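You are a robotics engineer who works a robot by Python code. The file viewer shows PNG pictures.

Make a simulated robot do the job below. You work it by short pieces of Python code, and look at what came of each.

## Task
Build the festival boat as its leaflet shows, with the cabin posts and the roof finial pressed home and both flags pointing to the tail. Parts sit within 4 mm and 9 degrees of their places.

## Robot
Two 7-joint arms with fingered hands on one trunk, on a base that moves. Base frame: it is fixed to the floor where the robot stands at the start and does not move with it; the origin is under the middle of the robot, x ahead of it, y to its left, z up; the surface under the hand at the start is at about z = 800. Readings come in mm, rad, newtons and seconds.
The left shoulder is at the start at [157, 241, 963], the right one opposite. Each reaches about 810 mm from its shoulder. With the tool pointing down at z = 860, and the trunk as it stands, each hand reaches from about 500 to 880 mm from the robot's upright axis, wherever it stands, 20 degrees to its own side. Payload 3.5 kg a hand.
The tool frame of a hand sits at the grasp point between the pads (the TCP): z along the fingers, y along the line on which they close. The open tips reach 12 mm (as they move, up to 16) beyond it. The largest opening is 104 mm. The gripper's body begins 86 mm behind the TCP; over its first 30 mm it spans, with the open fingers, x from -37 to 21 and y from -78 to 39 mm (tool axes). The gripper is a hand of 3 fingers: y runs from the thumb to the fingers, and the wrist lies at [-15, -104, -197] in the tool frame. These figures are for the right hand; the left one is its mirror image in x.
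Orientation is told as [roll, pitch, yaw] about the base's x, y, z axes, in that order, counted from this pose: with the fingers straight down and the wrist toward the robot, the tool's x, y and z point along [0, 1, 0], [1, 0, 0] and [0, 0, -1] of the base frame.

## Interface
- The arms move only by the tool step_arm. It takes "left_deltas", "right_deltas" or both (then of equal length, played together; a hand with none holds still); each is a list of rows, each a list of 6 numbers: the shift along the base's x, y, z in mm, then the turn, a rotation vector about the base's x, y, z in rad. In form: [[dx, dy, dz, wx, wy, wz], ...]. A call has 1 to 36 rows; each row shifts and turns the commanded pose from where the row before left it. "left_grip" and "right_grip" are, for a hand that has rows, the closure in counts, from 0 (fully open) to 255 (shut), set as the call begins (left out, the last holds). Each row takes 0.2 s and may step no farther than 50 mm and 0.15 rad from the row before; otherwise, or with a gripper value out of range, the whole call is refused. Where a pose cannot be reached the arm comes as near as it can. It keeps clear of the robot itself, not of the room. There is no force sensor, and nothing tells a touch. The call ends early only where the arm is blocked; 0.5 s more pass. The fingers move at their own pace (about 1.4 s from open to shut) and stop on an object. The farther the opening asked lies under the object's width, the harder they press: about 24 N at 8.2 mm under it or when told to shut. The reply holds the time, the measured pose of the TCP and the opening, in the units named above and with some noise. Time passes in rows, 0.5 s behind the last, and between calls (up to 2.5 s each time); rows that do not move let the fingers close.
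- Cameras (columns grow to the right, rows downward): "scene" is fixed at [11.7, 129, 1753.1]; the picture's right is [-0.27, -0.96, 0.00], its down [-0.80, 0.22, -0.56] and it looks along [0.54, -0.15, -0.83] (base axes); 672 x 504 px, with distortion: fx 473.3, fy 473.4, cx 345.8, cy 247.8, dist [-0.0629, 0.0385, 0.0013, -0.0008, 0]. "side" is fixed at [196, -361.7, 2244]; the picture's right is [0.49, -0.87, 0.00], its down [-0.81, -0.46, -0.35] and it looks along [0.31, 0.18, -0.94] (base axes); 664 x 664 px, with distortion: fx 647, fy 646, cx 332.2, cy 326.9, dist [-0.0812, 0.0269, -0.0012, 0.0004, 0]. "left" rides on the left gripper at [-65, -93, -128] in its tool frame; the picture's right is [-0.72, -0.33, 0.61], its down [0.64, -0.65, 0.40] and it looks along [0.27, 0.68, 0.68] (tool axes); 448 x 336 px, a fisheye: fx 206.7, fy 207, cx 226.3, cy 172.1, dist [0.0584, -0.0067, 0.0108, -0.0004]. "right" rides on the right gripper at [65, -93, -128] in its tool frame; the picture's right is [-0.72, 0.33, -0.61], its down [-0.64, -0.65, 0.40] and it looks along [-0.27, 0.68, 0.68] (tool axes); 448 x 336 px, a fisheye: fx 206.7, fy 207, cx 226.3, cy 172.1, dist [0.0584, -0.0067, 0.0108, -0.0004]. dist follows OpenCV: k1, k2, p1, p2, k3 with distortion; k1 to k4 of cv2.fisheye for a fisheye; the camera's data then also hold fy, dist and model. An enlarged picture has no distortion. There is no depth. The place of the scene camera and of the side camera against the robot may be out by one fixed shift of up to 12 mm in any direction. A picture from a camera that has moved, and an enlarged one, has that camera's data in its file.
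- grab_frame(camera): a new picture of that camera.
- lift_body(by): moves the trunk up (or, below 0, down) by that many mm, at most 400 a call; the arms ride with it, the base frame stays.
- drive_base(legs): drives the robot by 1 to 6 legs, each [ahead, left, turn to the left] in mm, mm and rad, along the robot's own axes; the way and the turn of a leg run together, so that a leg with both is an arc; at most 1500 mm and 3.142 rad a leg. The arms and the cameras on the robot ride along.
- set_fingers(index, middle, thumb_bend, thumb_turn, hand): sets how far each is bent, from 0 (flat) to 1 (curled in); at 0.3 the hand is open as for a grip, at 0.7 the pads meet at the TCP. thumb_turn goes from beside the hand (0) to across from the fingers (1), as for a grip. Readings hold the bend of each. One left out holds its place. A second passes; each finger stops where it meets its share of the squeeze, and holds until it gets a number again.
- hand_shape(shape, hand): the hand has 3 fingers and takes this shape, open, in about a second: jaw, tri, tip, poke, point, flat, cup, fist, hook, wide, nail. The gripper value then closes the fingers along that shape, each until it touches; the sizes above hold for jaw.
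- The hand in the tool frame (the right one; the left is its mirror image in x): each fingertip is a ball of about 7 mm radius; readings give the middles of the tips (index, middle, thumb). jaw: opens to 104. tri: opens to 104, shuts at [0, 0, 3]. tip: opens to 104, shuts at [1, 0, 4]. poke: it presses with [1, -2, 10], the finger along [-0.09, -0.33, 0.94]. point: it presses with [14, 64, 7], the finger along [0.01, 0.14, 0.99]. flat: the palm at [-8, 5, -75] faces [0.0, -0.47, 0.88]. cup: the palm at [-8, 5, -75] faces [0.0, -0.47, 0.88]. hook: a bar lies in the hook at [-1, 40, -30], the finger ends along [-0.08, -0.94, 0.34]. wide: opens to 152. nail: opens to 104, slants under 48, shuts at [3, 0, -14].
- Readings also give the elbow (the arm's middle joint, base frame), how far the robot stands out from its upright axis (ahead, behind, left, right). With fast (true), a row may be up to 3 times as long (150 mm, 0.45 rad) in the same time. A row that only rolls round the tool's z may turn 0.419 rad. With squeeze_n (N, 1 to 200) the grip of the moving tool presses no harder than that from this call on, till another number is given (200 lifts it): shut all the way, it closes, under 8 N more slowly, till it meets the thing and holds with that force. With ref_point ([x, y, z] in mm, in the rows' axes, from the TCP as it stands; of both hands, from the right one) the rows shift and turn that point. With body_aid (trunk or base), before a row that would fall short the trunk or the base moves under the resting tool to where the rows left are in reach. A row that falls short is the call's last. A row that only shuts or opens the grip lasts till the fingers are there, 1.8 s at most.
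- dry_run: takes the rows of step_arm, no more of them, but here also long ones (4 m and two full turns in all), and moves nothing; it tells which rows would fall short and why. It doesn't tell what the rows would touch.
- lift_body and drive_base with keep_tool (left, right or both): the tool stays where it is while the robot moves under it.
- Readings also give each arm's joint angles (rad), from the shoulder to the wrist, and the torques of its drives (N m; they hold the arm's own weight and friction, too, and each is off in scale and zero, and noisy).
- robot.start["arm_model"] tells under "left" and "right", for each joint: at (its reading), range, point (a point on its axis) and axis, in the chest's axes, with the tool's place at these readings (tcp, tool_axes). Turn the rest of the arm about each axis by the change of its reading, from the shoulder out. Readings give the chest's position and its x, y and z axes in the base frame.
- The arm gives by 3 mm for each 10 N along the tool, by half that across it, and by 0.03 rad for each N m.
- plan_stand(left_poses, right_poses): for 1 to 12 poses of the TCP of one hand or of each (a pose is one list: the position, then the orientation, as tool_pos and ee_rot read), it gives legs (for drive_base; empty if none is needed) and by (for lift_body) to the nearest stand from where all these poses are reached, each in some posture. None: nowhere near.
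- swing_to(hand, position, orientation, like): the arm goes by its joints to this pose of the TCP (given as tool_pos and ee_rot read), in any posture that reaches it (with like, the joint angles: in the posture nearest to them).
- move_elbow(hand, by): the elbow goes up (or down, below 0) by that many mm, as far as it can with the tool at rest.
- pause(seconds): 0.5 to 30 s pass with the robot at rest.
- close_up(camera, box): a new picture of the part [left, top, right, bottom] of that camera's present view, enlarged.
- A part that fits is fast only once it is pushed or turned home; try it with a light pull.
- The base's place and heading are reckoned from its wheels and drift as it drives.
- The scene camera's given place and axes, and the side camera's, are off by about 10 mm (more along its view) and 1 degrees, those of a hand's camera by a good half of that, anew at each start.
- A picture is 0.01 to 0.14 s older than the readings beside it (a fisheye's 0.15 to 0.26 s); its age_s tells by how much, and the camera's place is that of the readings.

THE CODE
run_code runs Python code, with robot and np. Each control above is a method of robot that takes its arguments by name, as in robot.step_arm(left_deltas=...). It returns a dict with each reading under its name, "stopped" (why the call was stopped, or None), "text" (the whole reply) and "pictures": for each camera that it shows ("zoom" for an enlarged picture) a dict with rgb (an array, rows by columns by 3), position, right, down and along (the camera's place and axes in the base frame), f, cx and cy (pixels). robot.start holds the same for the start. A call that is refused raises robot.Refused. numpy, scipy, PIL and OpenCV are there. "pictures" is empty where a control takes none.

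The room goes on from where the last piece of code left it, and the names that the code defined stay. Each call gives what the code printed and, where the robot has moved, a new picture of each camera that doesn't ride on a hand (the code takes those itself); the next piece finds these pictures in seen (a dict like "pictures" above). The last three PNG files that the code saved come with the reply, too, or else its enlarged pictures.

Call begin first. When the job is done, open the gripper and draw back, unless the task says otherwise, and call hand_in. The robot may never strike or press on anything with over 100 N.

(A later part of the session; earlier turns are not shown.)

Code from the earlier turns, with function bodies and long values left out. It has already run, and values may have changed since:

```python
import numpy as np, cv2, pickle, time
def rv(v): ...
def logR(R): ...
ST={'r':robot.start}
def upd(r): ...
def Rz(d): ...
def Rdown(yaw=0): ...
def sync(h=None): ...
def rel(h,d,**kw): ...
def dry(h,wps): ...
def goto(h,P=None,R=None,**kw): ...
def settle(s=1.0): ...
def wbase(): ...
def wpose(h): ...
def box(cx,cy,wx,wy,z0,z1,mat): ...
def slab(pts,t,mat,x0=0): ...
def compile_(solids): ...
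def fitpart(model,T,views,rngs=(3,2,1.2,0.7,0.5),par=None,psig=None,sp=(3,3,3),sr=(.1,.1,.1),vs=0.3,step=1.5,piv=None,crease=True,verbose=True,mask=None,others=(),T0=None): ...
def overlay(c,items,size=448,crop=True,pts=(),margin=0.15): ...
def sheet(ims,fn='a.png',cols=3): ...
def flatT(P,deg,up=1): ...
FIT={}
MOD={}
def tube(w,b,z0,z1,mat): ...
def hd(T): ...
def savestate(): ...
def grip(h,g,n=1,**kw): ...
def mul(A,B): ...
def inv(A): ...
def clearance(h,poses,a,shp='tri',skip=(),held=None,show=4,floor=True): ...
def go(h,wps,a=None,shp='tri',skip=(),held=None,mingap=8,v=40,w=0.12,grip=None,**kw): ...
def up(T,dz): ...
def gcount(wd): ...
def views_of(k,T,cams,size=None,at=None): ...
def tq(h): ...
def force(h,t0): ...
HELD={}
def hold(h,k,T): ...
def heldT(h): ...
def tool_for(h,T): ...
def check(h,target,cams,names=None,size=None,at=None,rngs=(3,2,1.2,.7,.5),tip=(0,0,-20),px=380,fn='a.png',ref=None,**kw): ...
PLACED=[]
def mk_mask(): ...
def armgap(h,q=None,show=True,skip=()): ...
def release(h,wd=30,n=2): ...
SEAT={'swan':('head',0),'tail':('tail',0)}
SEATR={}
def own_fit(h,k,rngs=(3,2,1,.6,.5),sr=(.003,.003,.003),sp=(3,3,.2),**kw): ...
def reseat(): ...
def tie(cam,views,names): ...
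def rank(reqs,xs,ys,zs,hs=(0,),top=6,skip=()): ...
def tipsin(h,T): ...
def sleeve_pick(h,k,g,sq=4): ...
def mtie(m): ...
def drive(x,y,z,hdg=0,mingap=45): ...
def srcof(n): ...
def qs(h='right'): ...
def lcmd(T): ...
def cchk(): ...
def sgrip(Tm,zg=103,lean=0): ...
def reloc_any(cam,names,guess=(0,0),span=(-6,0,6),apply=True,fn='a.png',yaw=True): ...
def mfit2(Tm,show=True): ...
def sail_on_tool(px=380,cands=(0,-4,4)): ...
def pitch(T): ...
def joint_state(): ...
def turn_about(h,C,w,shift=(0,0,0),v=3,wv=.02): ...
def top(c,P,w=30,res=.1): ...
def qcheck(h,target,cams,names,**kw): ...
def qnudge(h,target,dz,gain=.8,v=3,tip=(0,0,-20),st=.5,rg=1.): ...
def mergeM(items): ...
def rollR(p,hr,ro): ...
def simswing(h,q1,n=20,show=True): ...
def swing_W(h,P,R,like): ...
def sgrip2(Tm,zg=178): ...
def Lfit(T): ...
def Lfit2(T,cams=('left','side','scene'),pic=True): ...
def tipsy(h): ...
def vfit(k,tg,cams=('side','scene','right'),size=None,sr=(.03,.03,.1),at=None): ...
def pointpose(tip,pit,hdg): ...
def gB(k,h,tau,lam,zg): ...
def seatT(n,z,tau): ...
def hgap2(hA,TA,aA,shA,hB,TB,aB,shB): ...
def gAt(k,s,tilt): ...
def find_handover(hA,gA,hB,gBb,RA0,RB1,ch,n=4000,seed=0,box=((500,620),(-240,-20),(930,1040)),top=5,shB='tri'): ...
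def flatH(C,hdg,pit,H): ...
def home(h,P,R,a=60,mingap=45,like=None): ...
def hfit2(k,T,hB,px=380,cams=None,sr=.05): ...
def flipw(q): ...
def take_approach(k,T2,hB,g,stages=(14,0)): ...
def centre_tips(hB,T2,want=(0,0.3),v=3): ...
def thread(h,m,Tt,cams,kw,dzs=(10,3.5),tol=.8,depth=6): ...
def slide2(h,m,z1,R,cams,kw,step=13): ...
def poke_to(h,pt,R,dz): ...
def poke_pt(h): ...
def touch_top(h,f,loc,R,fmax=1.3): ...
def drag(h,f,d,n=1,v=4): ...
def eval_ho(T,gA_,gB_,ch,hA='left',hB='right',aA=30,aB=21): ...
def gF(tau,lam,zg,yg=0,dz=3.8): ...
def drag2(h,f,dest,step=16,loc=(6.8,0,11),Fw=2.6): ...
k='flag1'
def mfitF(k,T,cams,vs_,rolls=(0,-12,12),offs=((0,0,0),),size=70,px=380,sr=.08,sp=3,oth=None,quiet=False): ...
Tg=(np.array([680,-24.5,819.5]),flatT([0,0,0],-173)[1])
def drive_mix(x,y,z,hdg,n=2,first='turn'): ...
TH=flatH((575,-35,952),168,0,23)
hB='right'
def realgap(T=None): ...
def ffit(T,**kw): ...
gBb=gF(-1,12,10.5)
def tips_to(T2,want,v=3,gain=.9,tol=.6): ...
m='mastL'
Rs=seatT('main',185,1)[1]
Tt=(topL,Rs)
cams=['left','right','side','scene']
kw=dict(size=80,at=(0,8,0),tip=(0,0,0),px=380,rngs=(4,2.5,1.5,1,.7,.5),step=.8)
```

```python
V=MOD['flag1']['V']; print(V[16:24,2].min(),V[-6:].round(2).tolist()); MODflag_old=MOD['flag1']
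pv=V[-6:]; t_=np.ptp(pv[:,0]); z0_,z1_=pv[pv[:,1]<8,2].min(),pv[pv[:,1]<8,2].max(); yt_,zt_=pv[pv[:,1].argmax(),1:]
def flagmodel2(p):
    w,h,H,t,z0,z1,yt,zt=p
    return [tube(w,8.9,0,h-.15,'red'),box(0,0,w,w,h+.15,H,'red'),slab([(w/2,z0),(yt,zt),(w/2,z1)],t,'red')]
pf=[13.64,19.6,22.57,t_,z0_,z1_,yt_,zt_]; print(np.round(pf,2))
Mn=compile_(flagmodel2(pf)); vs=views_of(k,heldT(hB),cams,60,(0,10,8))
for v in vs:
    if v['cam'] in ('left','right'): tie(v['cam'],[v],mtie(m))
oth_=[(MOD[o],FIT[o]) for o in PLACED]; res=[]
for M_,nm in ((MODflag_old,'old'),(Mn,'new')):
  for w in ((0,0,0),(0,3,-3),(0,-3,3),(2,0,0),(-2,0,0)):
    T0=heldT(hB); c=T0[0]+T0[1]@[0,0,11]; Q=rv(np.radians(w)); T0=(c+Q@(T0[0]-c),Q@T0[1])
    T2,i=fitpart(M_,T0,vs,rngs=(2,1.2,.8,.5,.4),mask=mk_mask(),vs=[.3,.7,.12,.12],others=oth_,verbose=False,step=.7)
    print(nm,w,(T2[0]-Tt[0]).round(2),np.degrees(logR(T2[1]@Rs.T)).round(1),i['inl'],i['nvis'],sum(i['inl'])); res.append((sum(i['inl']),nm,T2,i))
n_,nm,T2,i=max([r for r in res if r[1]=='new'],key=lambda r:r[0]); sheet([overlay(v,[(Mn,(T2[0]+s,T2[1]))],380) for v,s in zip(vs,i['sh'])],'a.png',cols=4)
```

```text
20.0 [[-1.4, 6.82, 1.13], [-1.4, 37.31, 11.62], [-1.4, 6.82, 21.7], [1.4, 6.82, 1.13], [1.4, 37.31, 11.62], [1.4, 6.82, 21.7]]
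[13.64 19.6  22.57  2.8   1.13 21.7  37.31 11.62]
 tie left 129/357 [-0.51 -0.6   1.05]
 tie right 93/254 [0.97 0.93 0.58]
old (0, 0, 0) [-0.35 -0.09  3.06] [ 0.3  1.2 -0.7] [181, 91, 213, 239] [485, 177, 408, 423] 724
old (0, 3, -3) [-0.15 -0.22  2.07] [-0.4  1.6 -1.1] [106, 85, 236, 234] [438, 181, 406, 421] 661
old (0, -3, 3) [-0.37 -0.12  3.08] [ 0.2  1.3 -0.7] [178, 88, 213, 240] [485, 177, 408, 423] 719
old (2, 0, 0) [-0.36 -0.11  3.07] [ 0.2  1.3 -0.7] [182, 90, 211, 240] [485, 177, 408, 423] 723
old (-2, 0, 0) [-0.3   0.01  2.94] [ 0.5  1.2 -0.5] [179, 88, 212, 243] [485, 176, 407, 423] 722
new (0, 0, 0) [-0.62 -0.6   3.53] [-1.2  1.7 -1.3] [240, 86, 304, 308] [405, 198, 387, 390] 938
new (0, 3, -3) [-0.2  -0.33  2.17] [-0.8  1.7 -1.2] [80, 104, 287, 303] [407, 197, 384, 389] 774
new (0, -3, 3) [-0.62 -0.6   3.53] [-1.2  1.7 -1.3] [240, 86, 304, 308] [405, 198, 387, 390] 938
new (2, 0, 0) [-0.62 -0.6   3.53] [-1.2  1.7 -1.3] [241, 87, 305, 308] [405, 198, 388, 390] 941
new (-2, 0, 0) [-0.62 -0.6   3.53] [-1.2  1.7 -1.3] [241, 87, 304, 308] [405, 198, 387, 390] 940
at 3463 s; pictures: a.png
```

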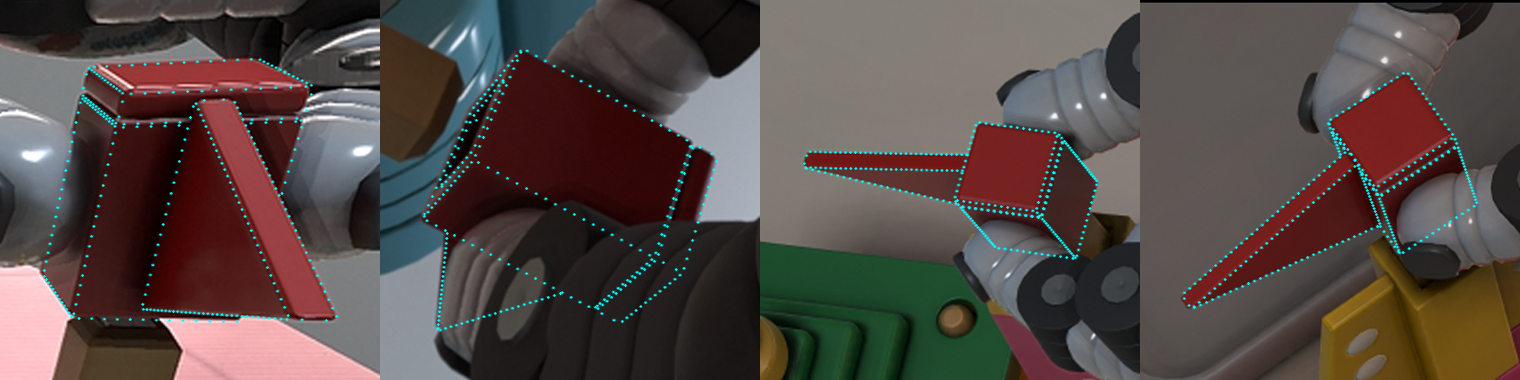

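```python
MOD['flag1']=Mn; MOD['flag2']=Mn
T2=(Tt[0]+[-.4,-.4,2.8],T2[1]); hold(hB,k,T2); FIT[k]=T2
kw=dict(size=60,at=(0,10,8),tip=(0,0,0),px=380,rngs=(2.2,1.2,.8,.5,.4),step=.7)
qnudge(hB,Tt,2.8,tip=(0,0,0),gain=.8); settle(.5); e,ang=qcheck(hB,Tt,cams,None,**kw)
for it in range(3):
    if np.linalg.norm(e[:2])<.7: break
    rel(hB,[-e[0]*.6,-e[1]*.6,0],v=2); settle(.5); e,ang=qcheck(hB,Tt,cams,None,**kw)
if np.linalg.norm(e[:2])<.9 and np.abs(ang).max()<2.5:
    t0=tq(hB); ST['t0']=t0; rel(hB,[-e[0]*.4,-e[1]*.4,-(e[2]+1.5)],v=2); F=force(hB,t0); print(' F',F.round(1))
    if F[2]<1.2: rel(hB,[0,0,-3],v=2); print(' F',force(hB,t0).round(1))
    settle(.5); e,ang=qcheck(hB,Tt,cams,None,**kw)
```

```text
t 3464.0 tip [-0.76 -0.23  1.58] ang [-1.1  1.7 -0.6] tips x [-12.2   5.4  13.3] ['le 256/406', 'ri 114/218', 'si 300
  t 3464.8 tip [-0.67 -0.4   1.6 ] ang [-1.1  1.7 -0.6] tips x [-12.2   5.4  13.3] ['le 246/406', 'ri 104/217', 'si 290
  t 3465.8 tip [ 0.2  -0.91  1.6 ] ang [-1.1  1.7 -0.5] tips x [-12.3   5.3  13.2] ['le 236/408', 'ri 107/224', 'si 297
  t 3466.8 tip [0.37 1.39 1.84] ang [-1.   1.8 -0.5] tips x [-13.1   4.4  12.4] ['le 264/406', 'ri 98/226', 'si 297/
at 3467 s; pictures: scene, side, a.png
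```

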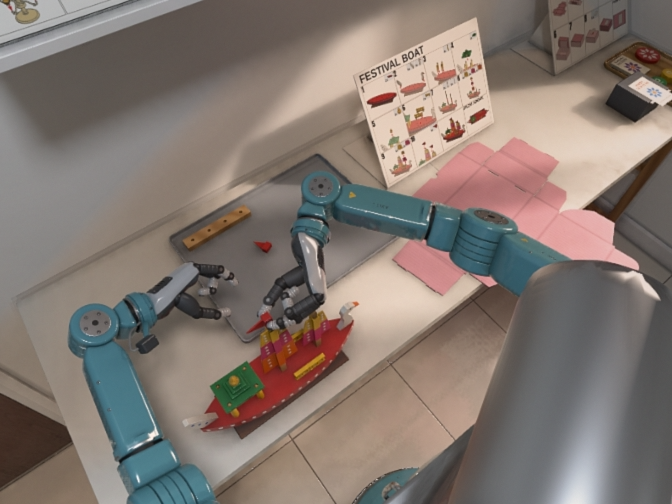

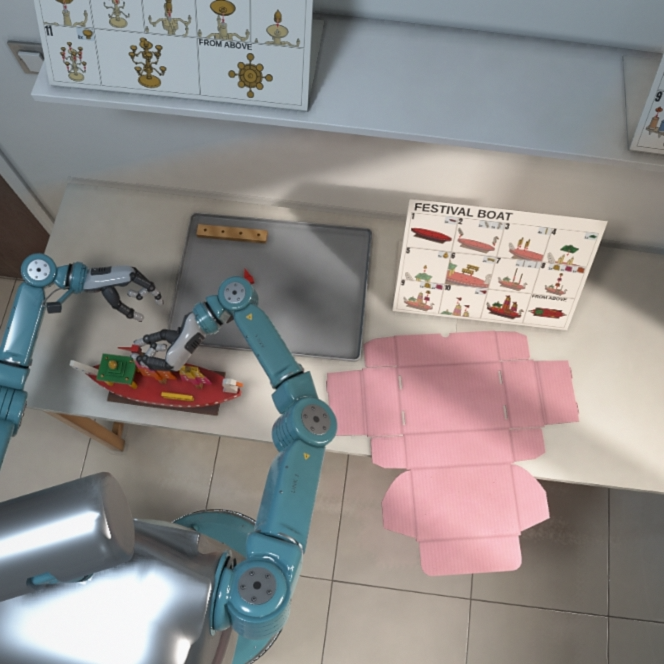

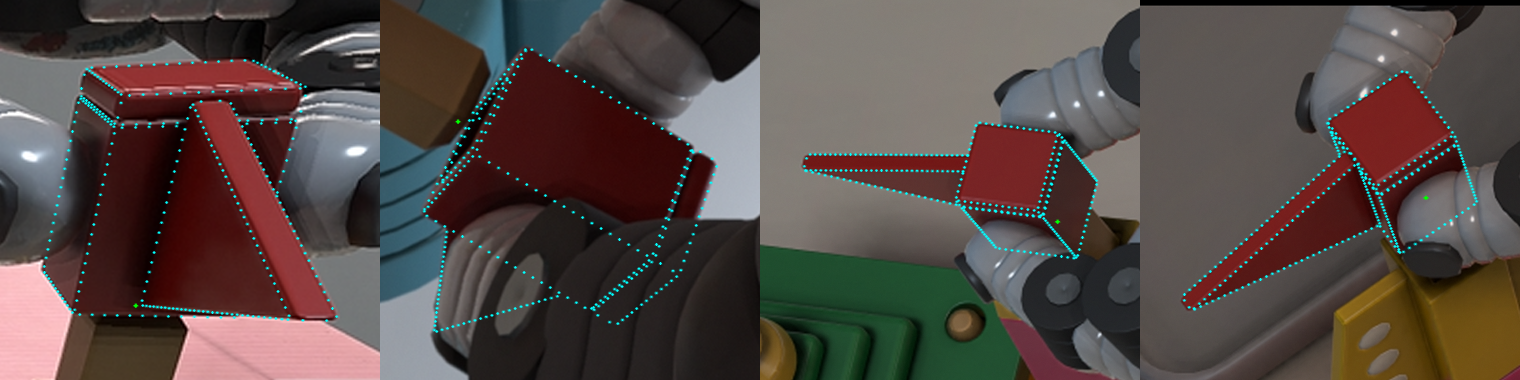

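```python
def thread2(h,Tt,cams,kw,e,depth=4.5,tol=.8):
    for it in range(7):
        if np.linalg.norm(e[:2])<tol and e[2]<4: break
        dz=(5.5 if e[2]<3.5 else 2.2)-e[2]
        rel(h,[-e[0]*.6,-e[1]*.6,dz],v=2.5); settle(.5); e,ang=qcheck(h,Tt,cams,None,**kw)
    else: print('not centred'); return e
    t0=tq(h); ST['t0']=t0; rel(h,[-e[0]*.4,-e[1]*.4,-(e[2]+1.5)],v=2); F=force(h,t0); print(' F',F.round(1))
    if F[2]<1.2: rel(h,[0,0,-(depth-1.5)],v=2); print(' F',force(h,t0).round(1))
    settle(.5); e,ang=qcheck(h,Tt,cams,None,**kw); return e
e=thread2(hB,Tt,cams,kw,e)
```

```text
t 3468.2 tip [0.69 0.46 5.82] ang [-1.1  1.5 -0.6] tips x [-12.1   5.5  13.4] ['le 240/408', 'ri 120/225', 'si 296
  t 3469.3 tip [0.6  0.58 1.63] ang [-1.   1.8 -0.5] tips x [-12.5   5.   13. ] ['le 247/406', 'ri 110/216', 'si 291
  t 3470.5 tip [-0.4  -0.58  5.9 ] ang [-1.2  1.6 -0.6] tips x [-12.6   5.1  12.9] ['le 268/457', 'ri 122/227', 'si 302
  t 3471.6 tip [-0.51 -0.43  2.31] ang [-1.1  1.8 -0.5] tips x [-12.9   4.7  12.6] ['le 255/405', 'ri 98/228', 'si 298/
 F [ 0.3 -0.4  0.1]
 F [ 0.4 -1.1  0.6]
  t 3473.7 tip [ 0.59  1.34 -4.72] ang [-0.6  1.1  1.2] tips x [-13.4   2.6  12.6] ['le 249/397', 'ri 98/184', 'si 262/
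at 3474 s; pictures: scene, side, a.png
```

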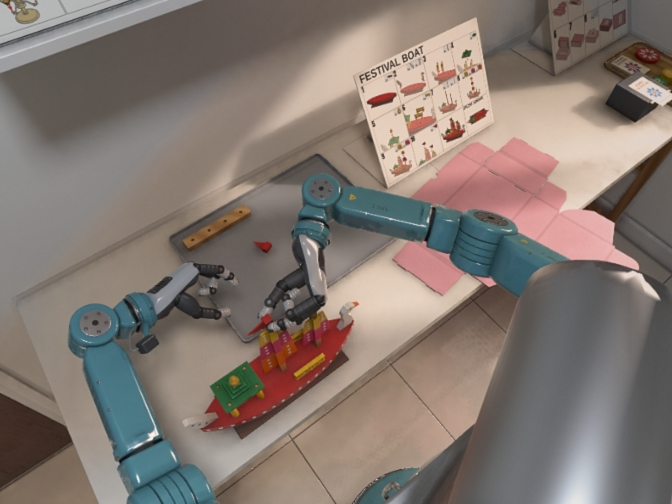

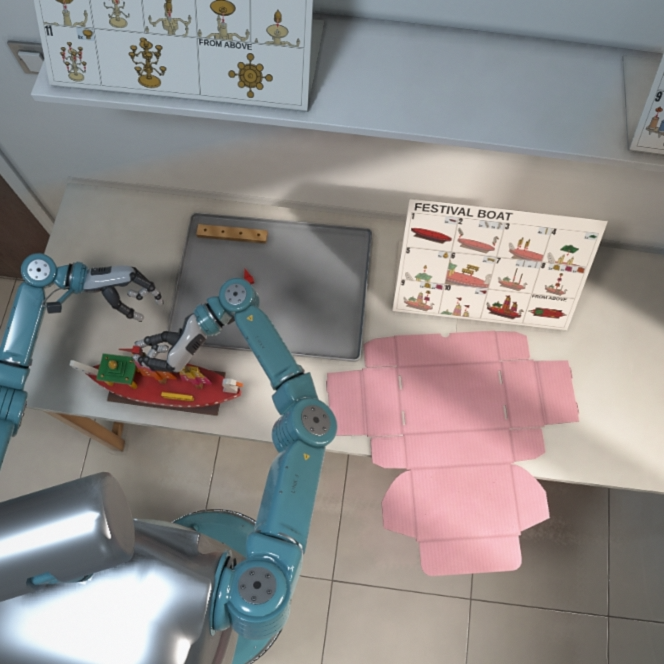

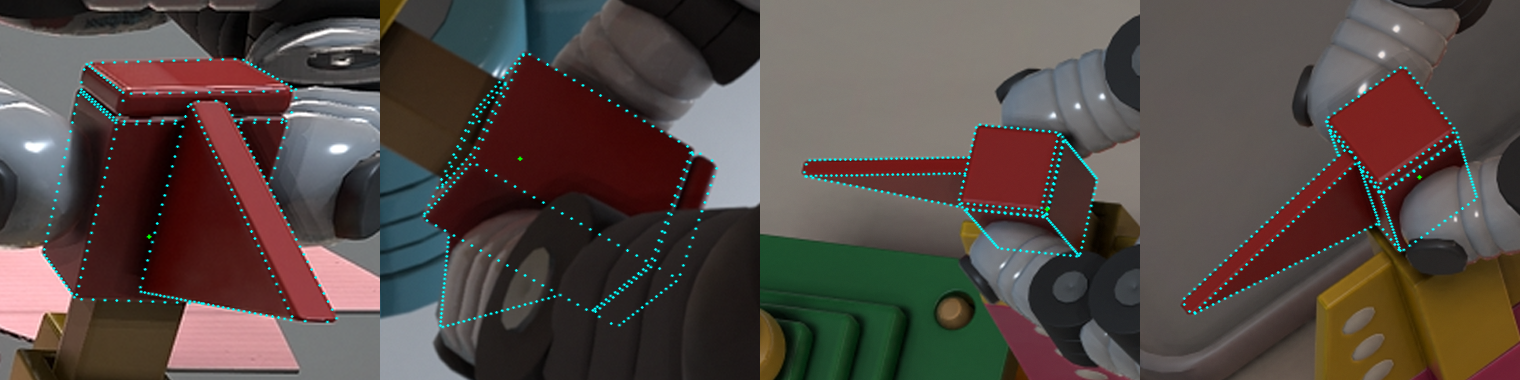

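```python
ok=slide2(hB,m,186.3,Rs,cams,kw,step=6); print(ok)
```

```text
t 3474.5 tip [-0.15  0.28 -0.4 ] ang [-0.4  1.1  1.2] tips x [-12.7   3.3  13.3] ['le 245/397', 'ri 92/186', 'si 270/
     z 191.5 slip -0.3 F [ 0.3 -0.2  0.1]
  t 3475.4 tip [ 0.79  1.2  -0.01] ang [-0.3  0.9  1.3] tips x [-12.8   3.1  13.3] ['le 236/394', 'ri 85/159', 'si 280/
     z 186.3 slip 0.5 F [ 0.6 -0.3  0.5]
True
at 3475 s; pictures: scene, side, a.png
```

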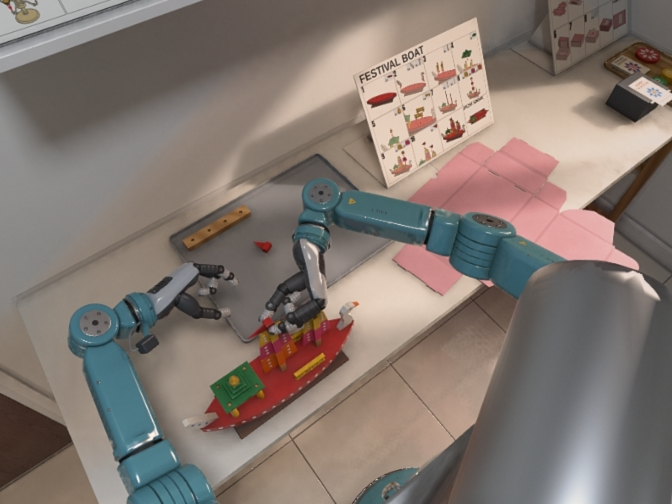

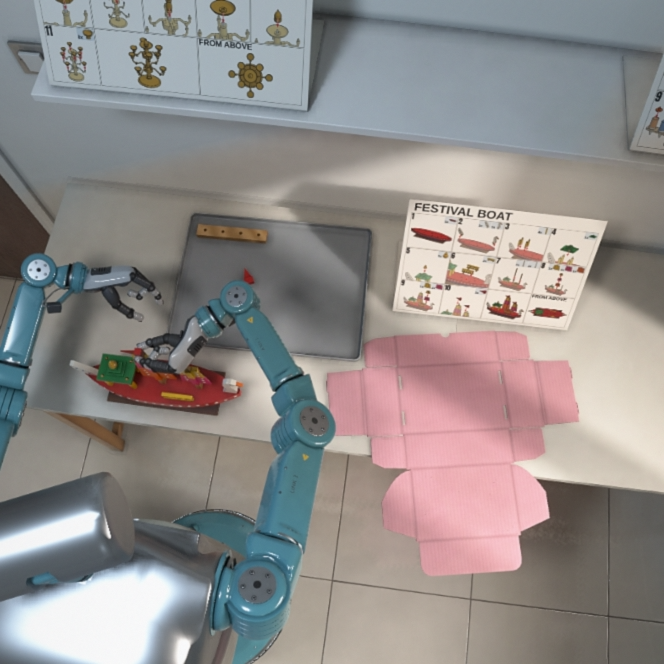

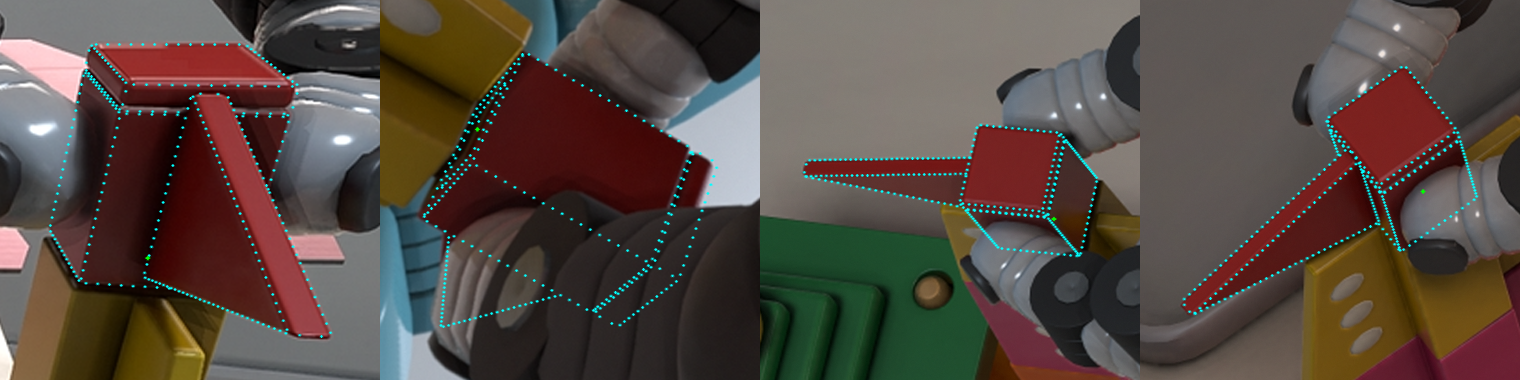

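```python
release(hB,30,n=5); settle(.8)
P,R=wpose(hB); goto(hB,P-R[:,2]*20+[0,0,3],R,v=6); go(hB,[(P-R[:,2]*65+[0,0,20],R)],shp='tip',mingap=8,v=15,skip=(k,)); settle(.6)
PLACED.append(k); SEAT[k]=('main',185.); SEATR[k]=np.eye(3); reseat()
ims=vfit(k,FIT[k],cams=('side','scene','right','left'),size=70)+vfit('y2',FIT['y2'],cams=('side','scene','right','left')); sheet(ims,'a.png',cols=4); savestate()
for n_ in ('pink2','orange'): vfit(n_,FIT[n_],cams=('side','scene','right'))
```

```text
gaps: mastL 17.5 (thumb @0), y2 20.8 (thumb @0), pink2 55.4 (thumb @0)
  flag1   off [ 0.3 -0.   0. ] deg [-0.2 -0.1  1.2] [151, 155, 84, 134] [188, 192, 140, 193]
  y2      off [ 0.2 -0.2  0.1] deg [0.1 0.  1.3] [186, 186, 172, 112] [245, 255, 230, 199]
  pink2   off [-0.2 -0.4  0.1] deg [-0.1 -0.   0.3] [172, 180, 182] [239, 279, 241]
  orange  off [-0.1 -0.1 -0.3] deg [0.  0.  0.6] [260, 238, 254] [304, 333, 326]
at 3481 s; pictures: scene, side, a.png
```

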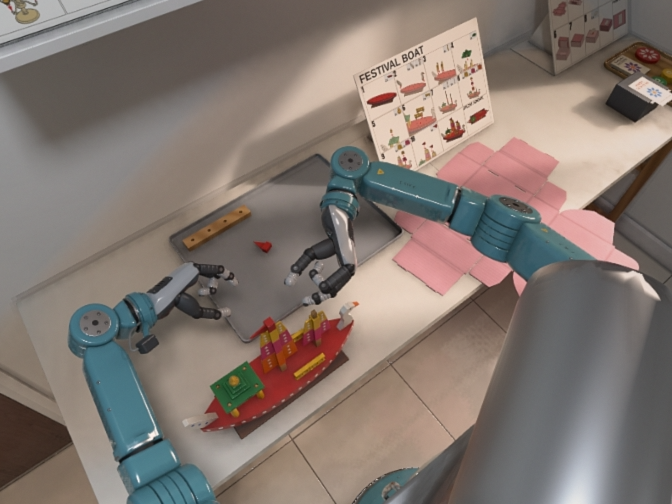

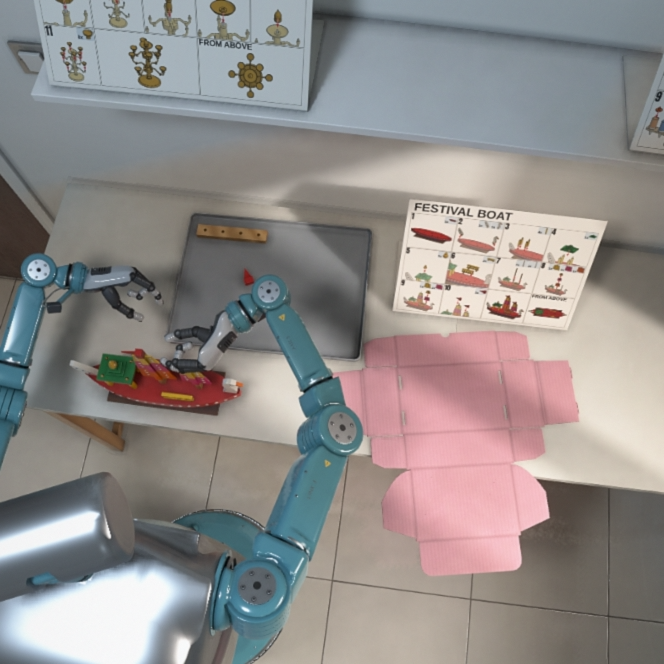

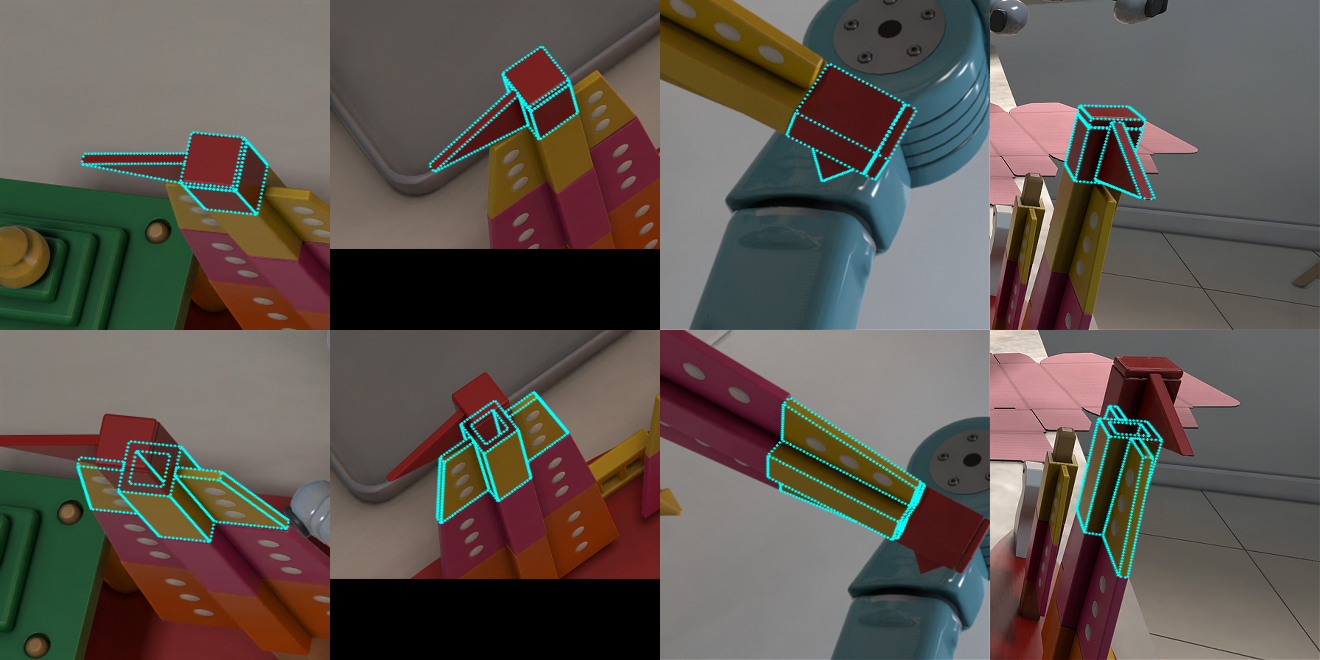

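```python
k='flag2'; gAf=gAt(k,-1,18); RBh=mul(TH,gBb)[1]
P,R=wpose(hB); wp=[(P+[30,-70,25],Rz(-15)@R),([480,-330,1080],RBh)]; print(dry(hB,wp)[:100])
go(hB,wp,shp='tip',mingap=20,v=35); settle(.5); qs(hB)
h='left'; go(h,[([560,40,1000],Rdown(-50)),([585,10,990],Rdown(-30))],shp='tip',mingap=30,v=30); grip(h,gcount(40),n=3); settle(.5); qs(h); armgap(h)
A=mul(FIT[k],gAf); o=rank([('left',*A),('left',*up(A,60))],(48,),(20,60,100,140),(1150,1185,1222),hs=(-.5,-.65),top=6)
```

```text
every row is in reach
right fingertips at the last pose, as now bent (base frame): [[566.0, -67.0, 1
 gaps: flag1 55.9 (index @0), y2 60.3 (index @0), mastL 62.0 (index @0)
 q [ 0.95  1.14 -0.7   1.66 -1.17  1.11 -0.87] elb [ 118. -565. 1138.] tcp [ 478.6 -330.3 1081.2] chest [ -25.  -77. 1222.] [-316.0, 438.0] [634.0, 240.0, 396.0, 577.0]
 gaps: flag1 76.4 (cam @8), mastL 83.5 (cam @8), y2 87.1 (thumb @0)
 q [ 1.22  0.19 -0.74  1.14  0.76 -1.3   0.06] elb [ 266.  222. 1105.] tcp [585.4   8.8 990.6] chest [ -25.  -77. 1222.] [-316.0, 438.0] [700.0, 240.0, 355.0, 577.0]
 arm left flag1 82, mastL 101, y2 103
  stand (48, 140, 1185, -0.65) margin 0.51 armgap 115 roof
  stand (48, 140, 1150, -0.65) margin 0.73 armgap 104 tail
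  stand (48, 100, 1185, -0.65) margin 0.69 armgap 109 tail
  stand (48, 100, 1150, -0.5) margin 0.6 armgap 91 tail
  stand (48, 100, 1150, -0.65) margin 0.87 armgap 101 tail
  stand (48, 60, 1222, -0.65) margin 0.59 armgap 103 flag1
at 3489 s; pictures: scene, side
```

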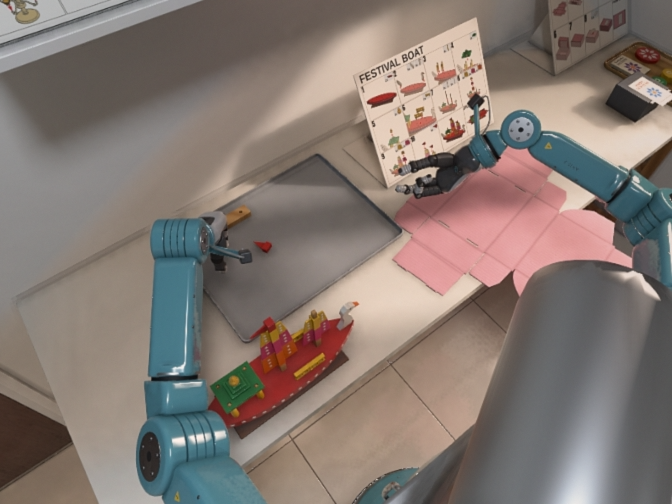

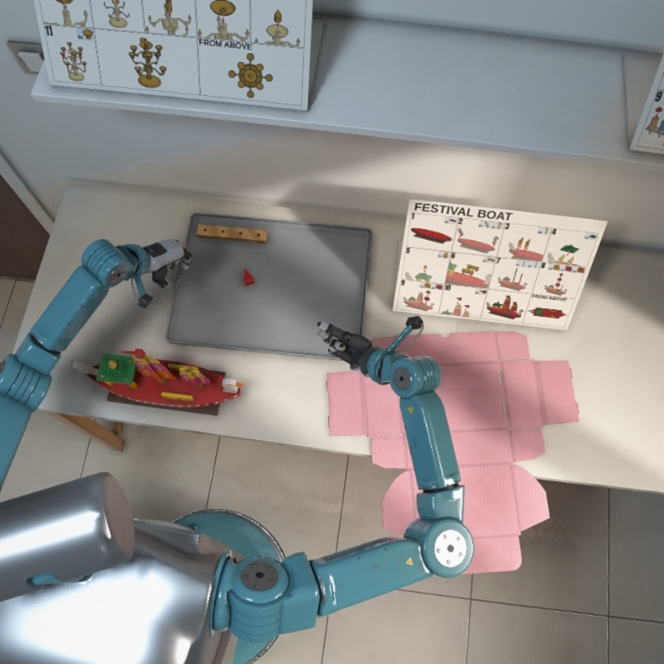

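```python
drive(46,100,1222,0); drive(*wbase()[:2],1222,-34); qs(h); armgap(h)
drive(*wbase()[:2],1185,np.degrees(wbase()[2])); armgap(h)
go(h,[([665,-95,915],Rdown(-58))],shp='tip',mingap=25); settle(.8); qs(h); armgap(h)
reloc_any(h,['flag2','swan'],(0,0),span=(-8,0,8),yaw=False)
T0=own_fit(h,k,sr=(.003,.003,.1),size=80); FIT[k]=flatT([*T0[0][:2],811.3],hd(T0)); A=mul(FIT[k],gAf); print(FIT[k][0],hd(FIT[k]))
go(h,[up(A,45)],shp='tip',mingap=15,skip=(k,)); settle(.7); qs(h); armgap(h); print(ST['r']['left_gripper_width'])
clearance(h,[mul(FIT[k],gAf)],28,'tip',skip=(k,))
```

```text
drive gaps [(82, 'flag1'), (167, 'shelf')]
 base [45.83 99.26  0.01] chest z 1222.0
 drive gaps [(85, 'flag1'), (164, 'shelf')]
 base [ 45.59 100.37  -0.6 ] chest z 1223.0
 q [ 1.22  0.19 -0.74  1.15  0.76 -1.3   0.06] elb [ 480.  155. 1104.] tcp [ 627.3 -205.9  991. ] chest [  78.   75. 1223.] [-317.0, 437.0] [699.0, 240.0, 355.0, 577.0]
 arm left flag1 81, y2 99, mastL 100
 drive gaps [(66, 'flag1'), (183, 'floor')]
 drive gaps [(51, 'flag1'), (183, 'floor')]
 base [ 45.55 100.28  -0.6 ] chest z 1185.0
 arm left flag1 51, y2 68, finial 73
 gaps: floor 99.6 (index @5)
 q [ 0.94  0.39 -0.48  1.51  0.66 -1.41  0.05] elb [ 481.  234. 1001.] tcp [661.8 -96.4 914.6] chest [  88.   69. 1185.] [-279.0, 475.0] [667.0, 240.0, 417.0, 578.0]
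 arm left roof 78, tail 79, post2 86
   flag2 [-1.8 -0.6 -0. ] q 0.86 n 117
 yaw 0.00 deg, shift [1.8 0.6] res [0.]
[ 678.99 -121.99  811.3 ] 117.9981518538349
 gaps: floor 45.2 (index @3), rack 93.4 (index @3), rim inf (index @0)
 q [ 0.99  0.32 -0.36  1.04  0.96 -1.26 -0.26] elb [ 479.  210. 1009.] tcp [ 678.3 -111.8  862.4] chest [  90.   69. 1185.] [-279.0, 475.0] [699.0, 240.0, 390.0, 578.0]
 arm left roof 75, post2 81, finial 82
40.5
 gaps: floor 0.2 (index @0), rack 71.1 (middle @0), rim inf (index @0)
at 3502 s; pictures: scene, side, a.png
```

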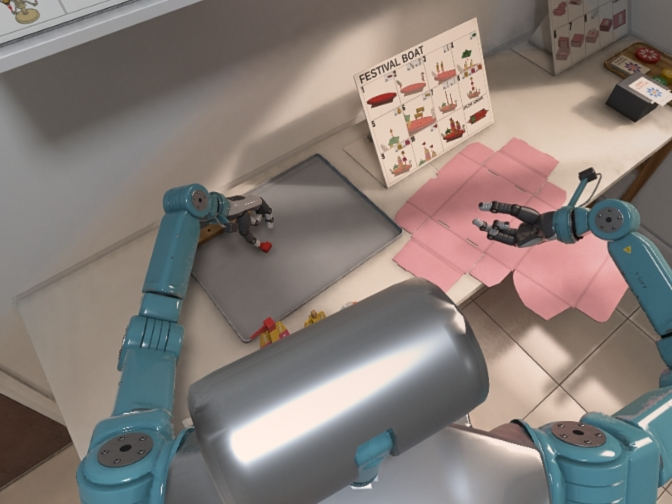

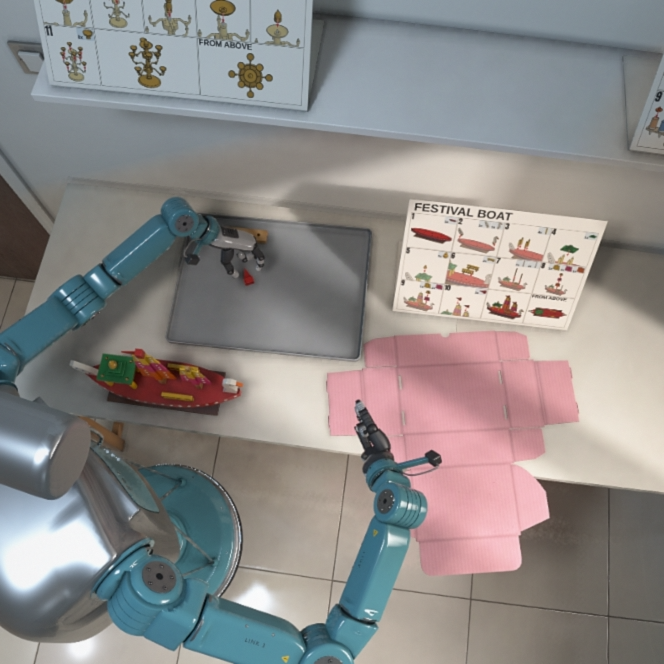

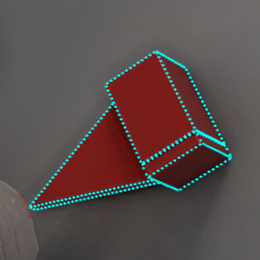

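```python
upd(robot.move_elbow(hand='left',by=45.)); sync(); settle(.6); qs(h); armgap(h)
T=sleeve_pick(h,k,(gAf[0]-[.5,0,0],gAf[1]),sq=4); qs(h); armgap(h)
Tg=(np.r_[FIT[k][0][:2],819.5],flatT([0,0,0],118)[1])
T2,ims=mfitF(k,Tg,['left','side','scene'],dict(left=.01,side=2,scene=2),offs=((0,0,0),(2,0,0),(-2,0,0))); print(T2[0],T2[1][:,0],tipsin(h,T2)[::2],ST['r']['left_gripper_width']); sheet(ims,'a.png',cols=3)
```

```text
q [ 1.15  0.52 -0.89  1.05  1.36 -1.02 -0.14] elb [ 510.  246. 1050.] tcp [ 678.5 -111.9  862.5] chest [  90.   69. 1184.] [-279.0, 475.0] [699.0, 240.0, 445.0, 578.0]
 arm left tail 132, finial 134, roof 134
  centre [ 3.06 -0.34 -1.38] tool axes [2.84 1.74 0.52]
  centre [ 0.01 -0.28 -0.15] tool axes [-0.07  0.25  0.18]
  centre [-0.64 -1.44 -4.1 ] tool axes [0.1  0.98 4.28]
  centre [ 0.63 -1.41 -0.68] tool axes [0.11 1.54 0.67]
  centre [ 0.06  0.29 -0.61] tool axes [ 0.37 -0.23  0.53]
 F [0.57 1.57 2.76] [array([  0.57,  -0.54, -15.42]), array([ 1.86,  0.05, 40.68])]
 closed [[0.4, 16.3, 4.4], [7.9, -3.0, -53.9], [-0.3, -18.4, 2.8]] 16.3 [0.55 0.29 2.29]
Traceback (most recent call last):
  File "code527", line 2, in <module>
    T=sleeve_pick(h,k,(gAf[0]-[.5,0,0],gAf[1]),sq=4); qs(h); armgap(h)
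  File "code205", line 5, in sleeve_pick
    T=pinch_test(h,k,T0,sq=sq,lift=8,n=2,dt=2); hold(h,k,T); FIT[k]=T; return T
  File "code132", line 7, in pinch_test
    T1=own_fit(h,k,**kw); g2=mul(inv(T1),wpose(h)); print(' part moved',T1[0]-T0[0]); ims=[]
  File "code77", line 7, in own_fit
    if info['inl'][0]<0.35*info['nvis'][0] or info['inl'][0]<25: save(overlay(vs[0],[(MOD[k],T)]),'a.png'); raise RuntimeError('part not found %s'%info['inl'])
                                                                                                            ^^^^^^^^^^^^^^^^^^^^^^^^^^^^^^^^^^^^^^^^^^^^^^^^^^^
RuntimeError: part not found [28]
at 3514 s; pictures: scene, side, a.png
```

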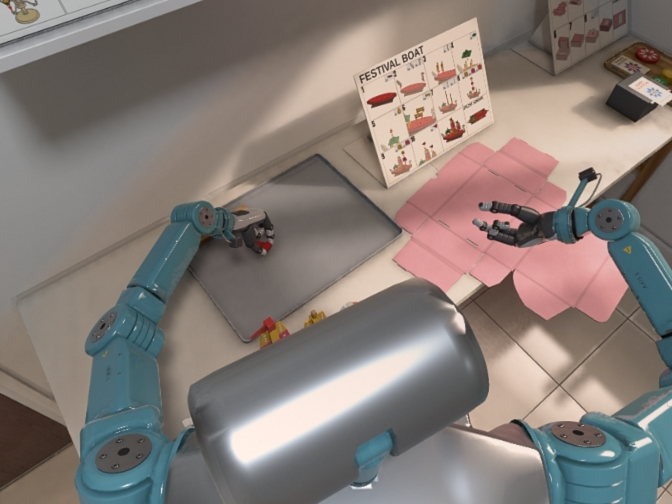

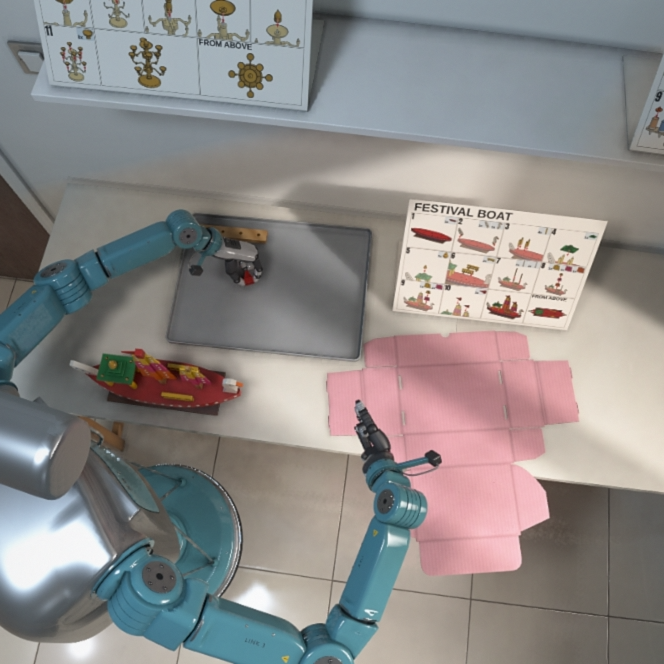

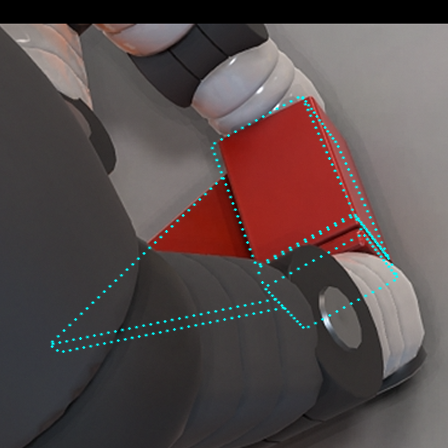

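```python
rel(h,[0,0,9],v=3); settle(.8); print(ST['r']['left_gripper_width'],ST['r']['left_fingertips'])
Tg=(np.r_[FIT[k][0][:2],819.5],flatT([0,0,0],120)[1])
T2,ims=mfitF(k,Tg,['left','side','scene'],dict(left=.01,side=2,scene=2),offs=((0,0,0),(2,0,0),(-2,0,0),(0,0,1.5))); print(T2[0],hd(T2),T2[1][:,0],tipsin(h,T2)[::2],ST['r']['left_gripper_width']); sheet(ims,'a.png',cols=3)
```

```text
16.5 [[0.0, 15.8, 3.8], [7.8, -3.6, -53.2], [-1.5, -18.0, 2.6]]
  moved [0.2 0.4 2.7] [-2.7 -0.1 -5.9] [132, 201, 153] [140, 280, 161] [0.  2.5 2.4] alts [486, 486, 483, 476, 475]
[ 679.21 -121.56  822.25] 114.07609018413345 [0.   0.05 1.  ] [array([-0.62,  0.73, -4.97]), array([ 2.42, -2.62, 28.58])] 16.5
at 3515 s; pictures: scene, side, a.png
```

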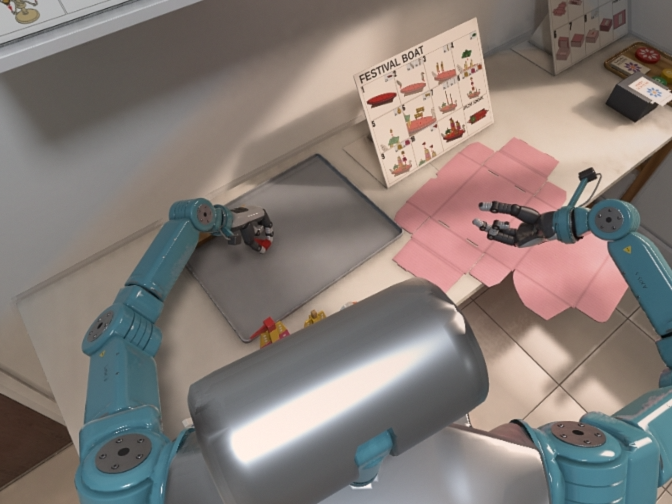

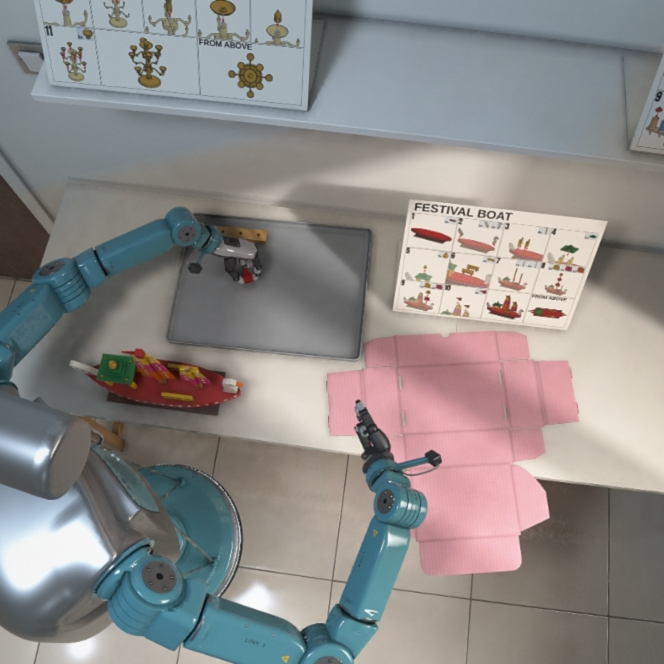

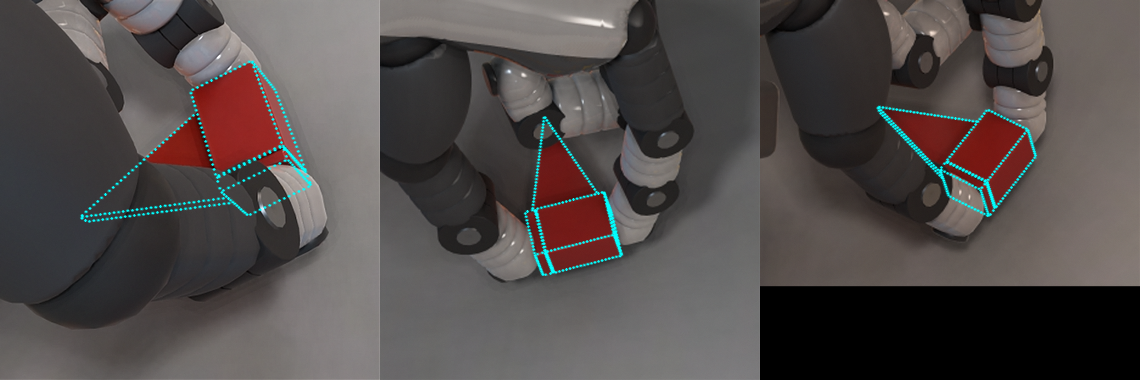

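```python
hold(h,k,T2); FIT[k]=T2
for i in range(2):
    settle(4); T3,ims=mfitF(k,heldT(h),['left','side','scene'],dict(left=.01,side=2,scene=2),rolls=(0,)); print(np.round(tipsin(h,T3)[::2],1).tolist(),hd(T3),T3[1][:,0],ST['r']['left_gripper_width'])
```

```text
moved [ 0.2 -0.2 -0.2] [-0.2  0.1  0.7] [139, 195, 160] [149, 279, 163] [0.  2.8 2.4] alts [494]
[[-0.4, 0.6, -4.8], [2.7, -2.3, 28.8]] 114.76791742540898 [0.   0.05 1.  ] 16.5
  moved [ 0.2 -0.3 -0.4] [-0.2  0.2  0.7] [137, 194, 158] [149, 278, 162] [0.  2.9 2.5] alts [489]
[[-0.2, 0.6, -4.7], [2.9, -2.4, 28.9]] 114.75280623198384 [0.   0.05 1.  ] 16.5
at 3523 s; pictures: scene, side, 17137_zoom.png, 17139_zoom.png, 17141_zoom.png
```

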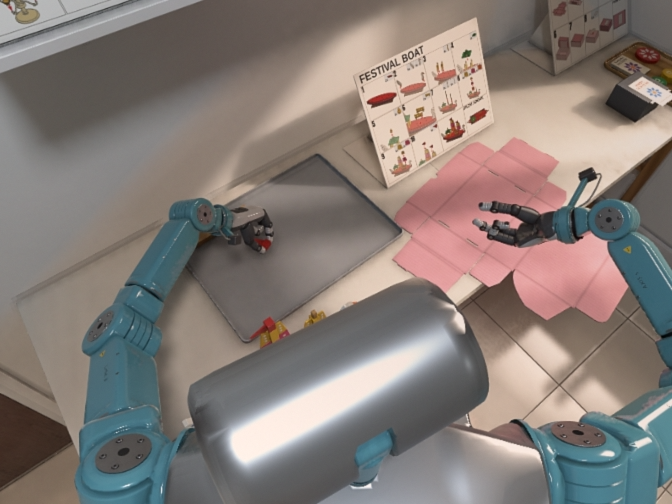

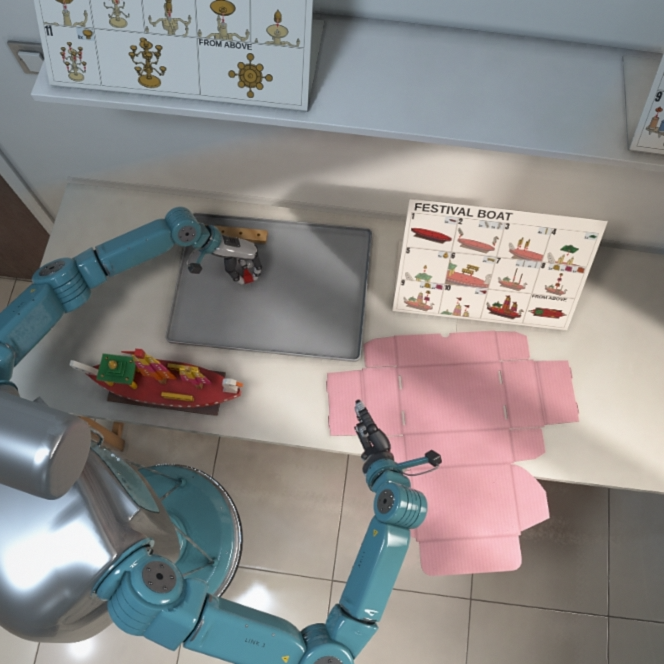

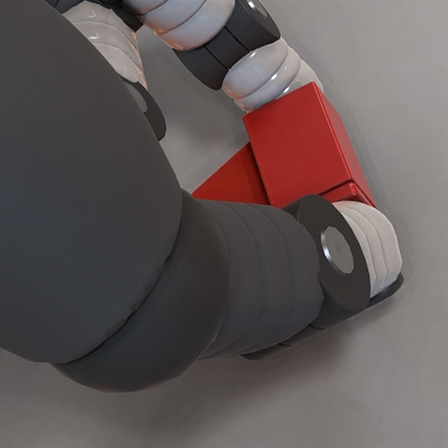

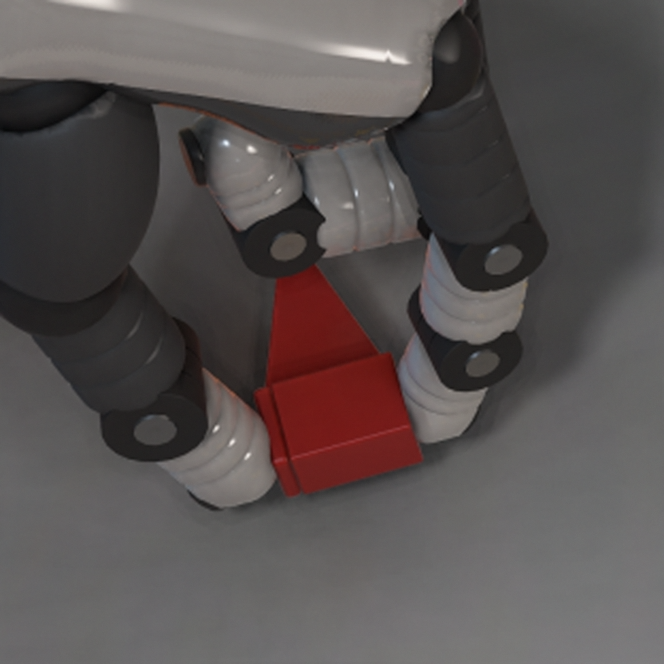

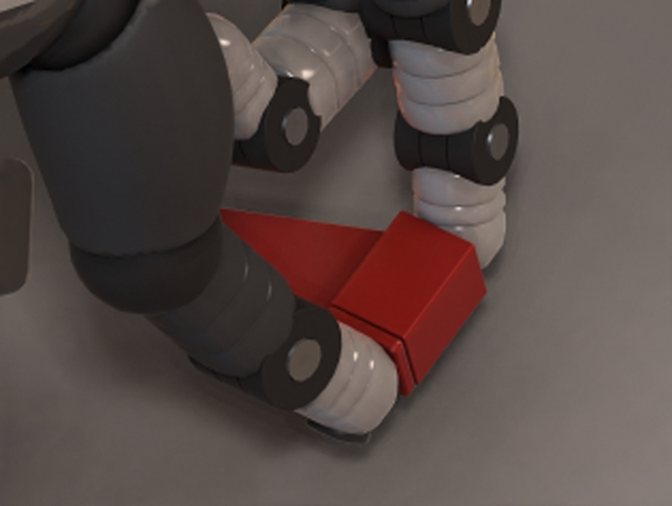

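```python
hold(h,k,T3); FIT[k]=T3; gAh=inv(HELD[h][1])
Tn=flatH((650,-130,915),132,0,23); go(h,[up(wpose(h),30),tool_for(h,Tn)],a=17,shp='tip',held=HELD[h],mingap=5,v=20,w=.07); settle(.5); qs(h); armgap(h)
upd(robot.lift_body(by=38.)); sync(); settle(.5); armgap(h)
drive_mix(-62,-70,1222,0); qs(h); qs('right'); armgap(h); print(ST['r']['left_gripper_width'])
FIT[k]=heldT(h); reloc_any(h,['swan','pink1','y1','rail1'],(0,0),span=(-8,0,8),yaw=False); FIT[k]=heldT(h); print(wbase())
```

```text
gaps: floor 9.5 (part @0), rack 73.8 (part @0), rim inf (index @0)
 q [ 1.2   0.58 -0.96  1.41  1.03 -1.12  0.57] elb [ 519.  256. 1064.] tcp [ 651.2 -130.2  920.3] chest [  90.   69. 1184.] [-279.0, 475.0] [681.0, 240.0, 463.0, 578.0]
 arm left flag1 146, tail 147, finial 150
 arm left flag1 133, finial 138, roof 140
 drive gaps [(127, 'rim'), (209, 'swan')]
 base [45.14 99.69 -0.29] chest z 1223.0
 drive gaps [(116, 'tail'), (208, 'swan')]
 base [-4.8  13.45 -0.29] chest z 1223.0
 drive gaps [(117, 'tail'), (195, 'swan')]
 base [-6.06 17.5   0.  ] chest z 1222.0
 drive gaps [(89, 'flag1'), (194, 'swan')]
 base [-61.51 -71.84   0.01] chest z 1223.0
 q [ 1.05  0.44 -0.67  1.34  0.87 -1.26  0.43] elb [ 233.  295. 1074.] tcp [566.9  85.3 957.3] chest [ -19.  -73. 1223.] [-317.0, 437.0] [681.0, 240.0, 428.0, 569.0]
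 q [ 0.83  1.06 -0.52  1.66 -1.26  1.2  -0.84] elb [ 123. -552. 1118.] tcp [ 485.1 -326.4 1081.2] chest [ -19.  -73. 1223.] [-317.0, 437.0] [681.0, 240.0, 428.0, 569.0]
 arm left flag1 124, y2 145, finial 146
16.4
   rail1 [0.9 0.7 0. ] q 0.48 n 130
 yaw 0.00 deg, shift [-0.9 -0.7] res [0.]
[-62.64 -72.9    0.01]
at 3537 s; pictures: scene, side, a.png
```

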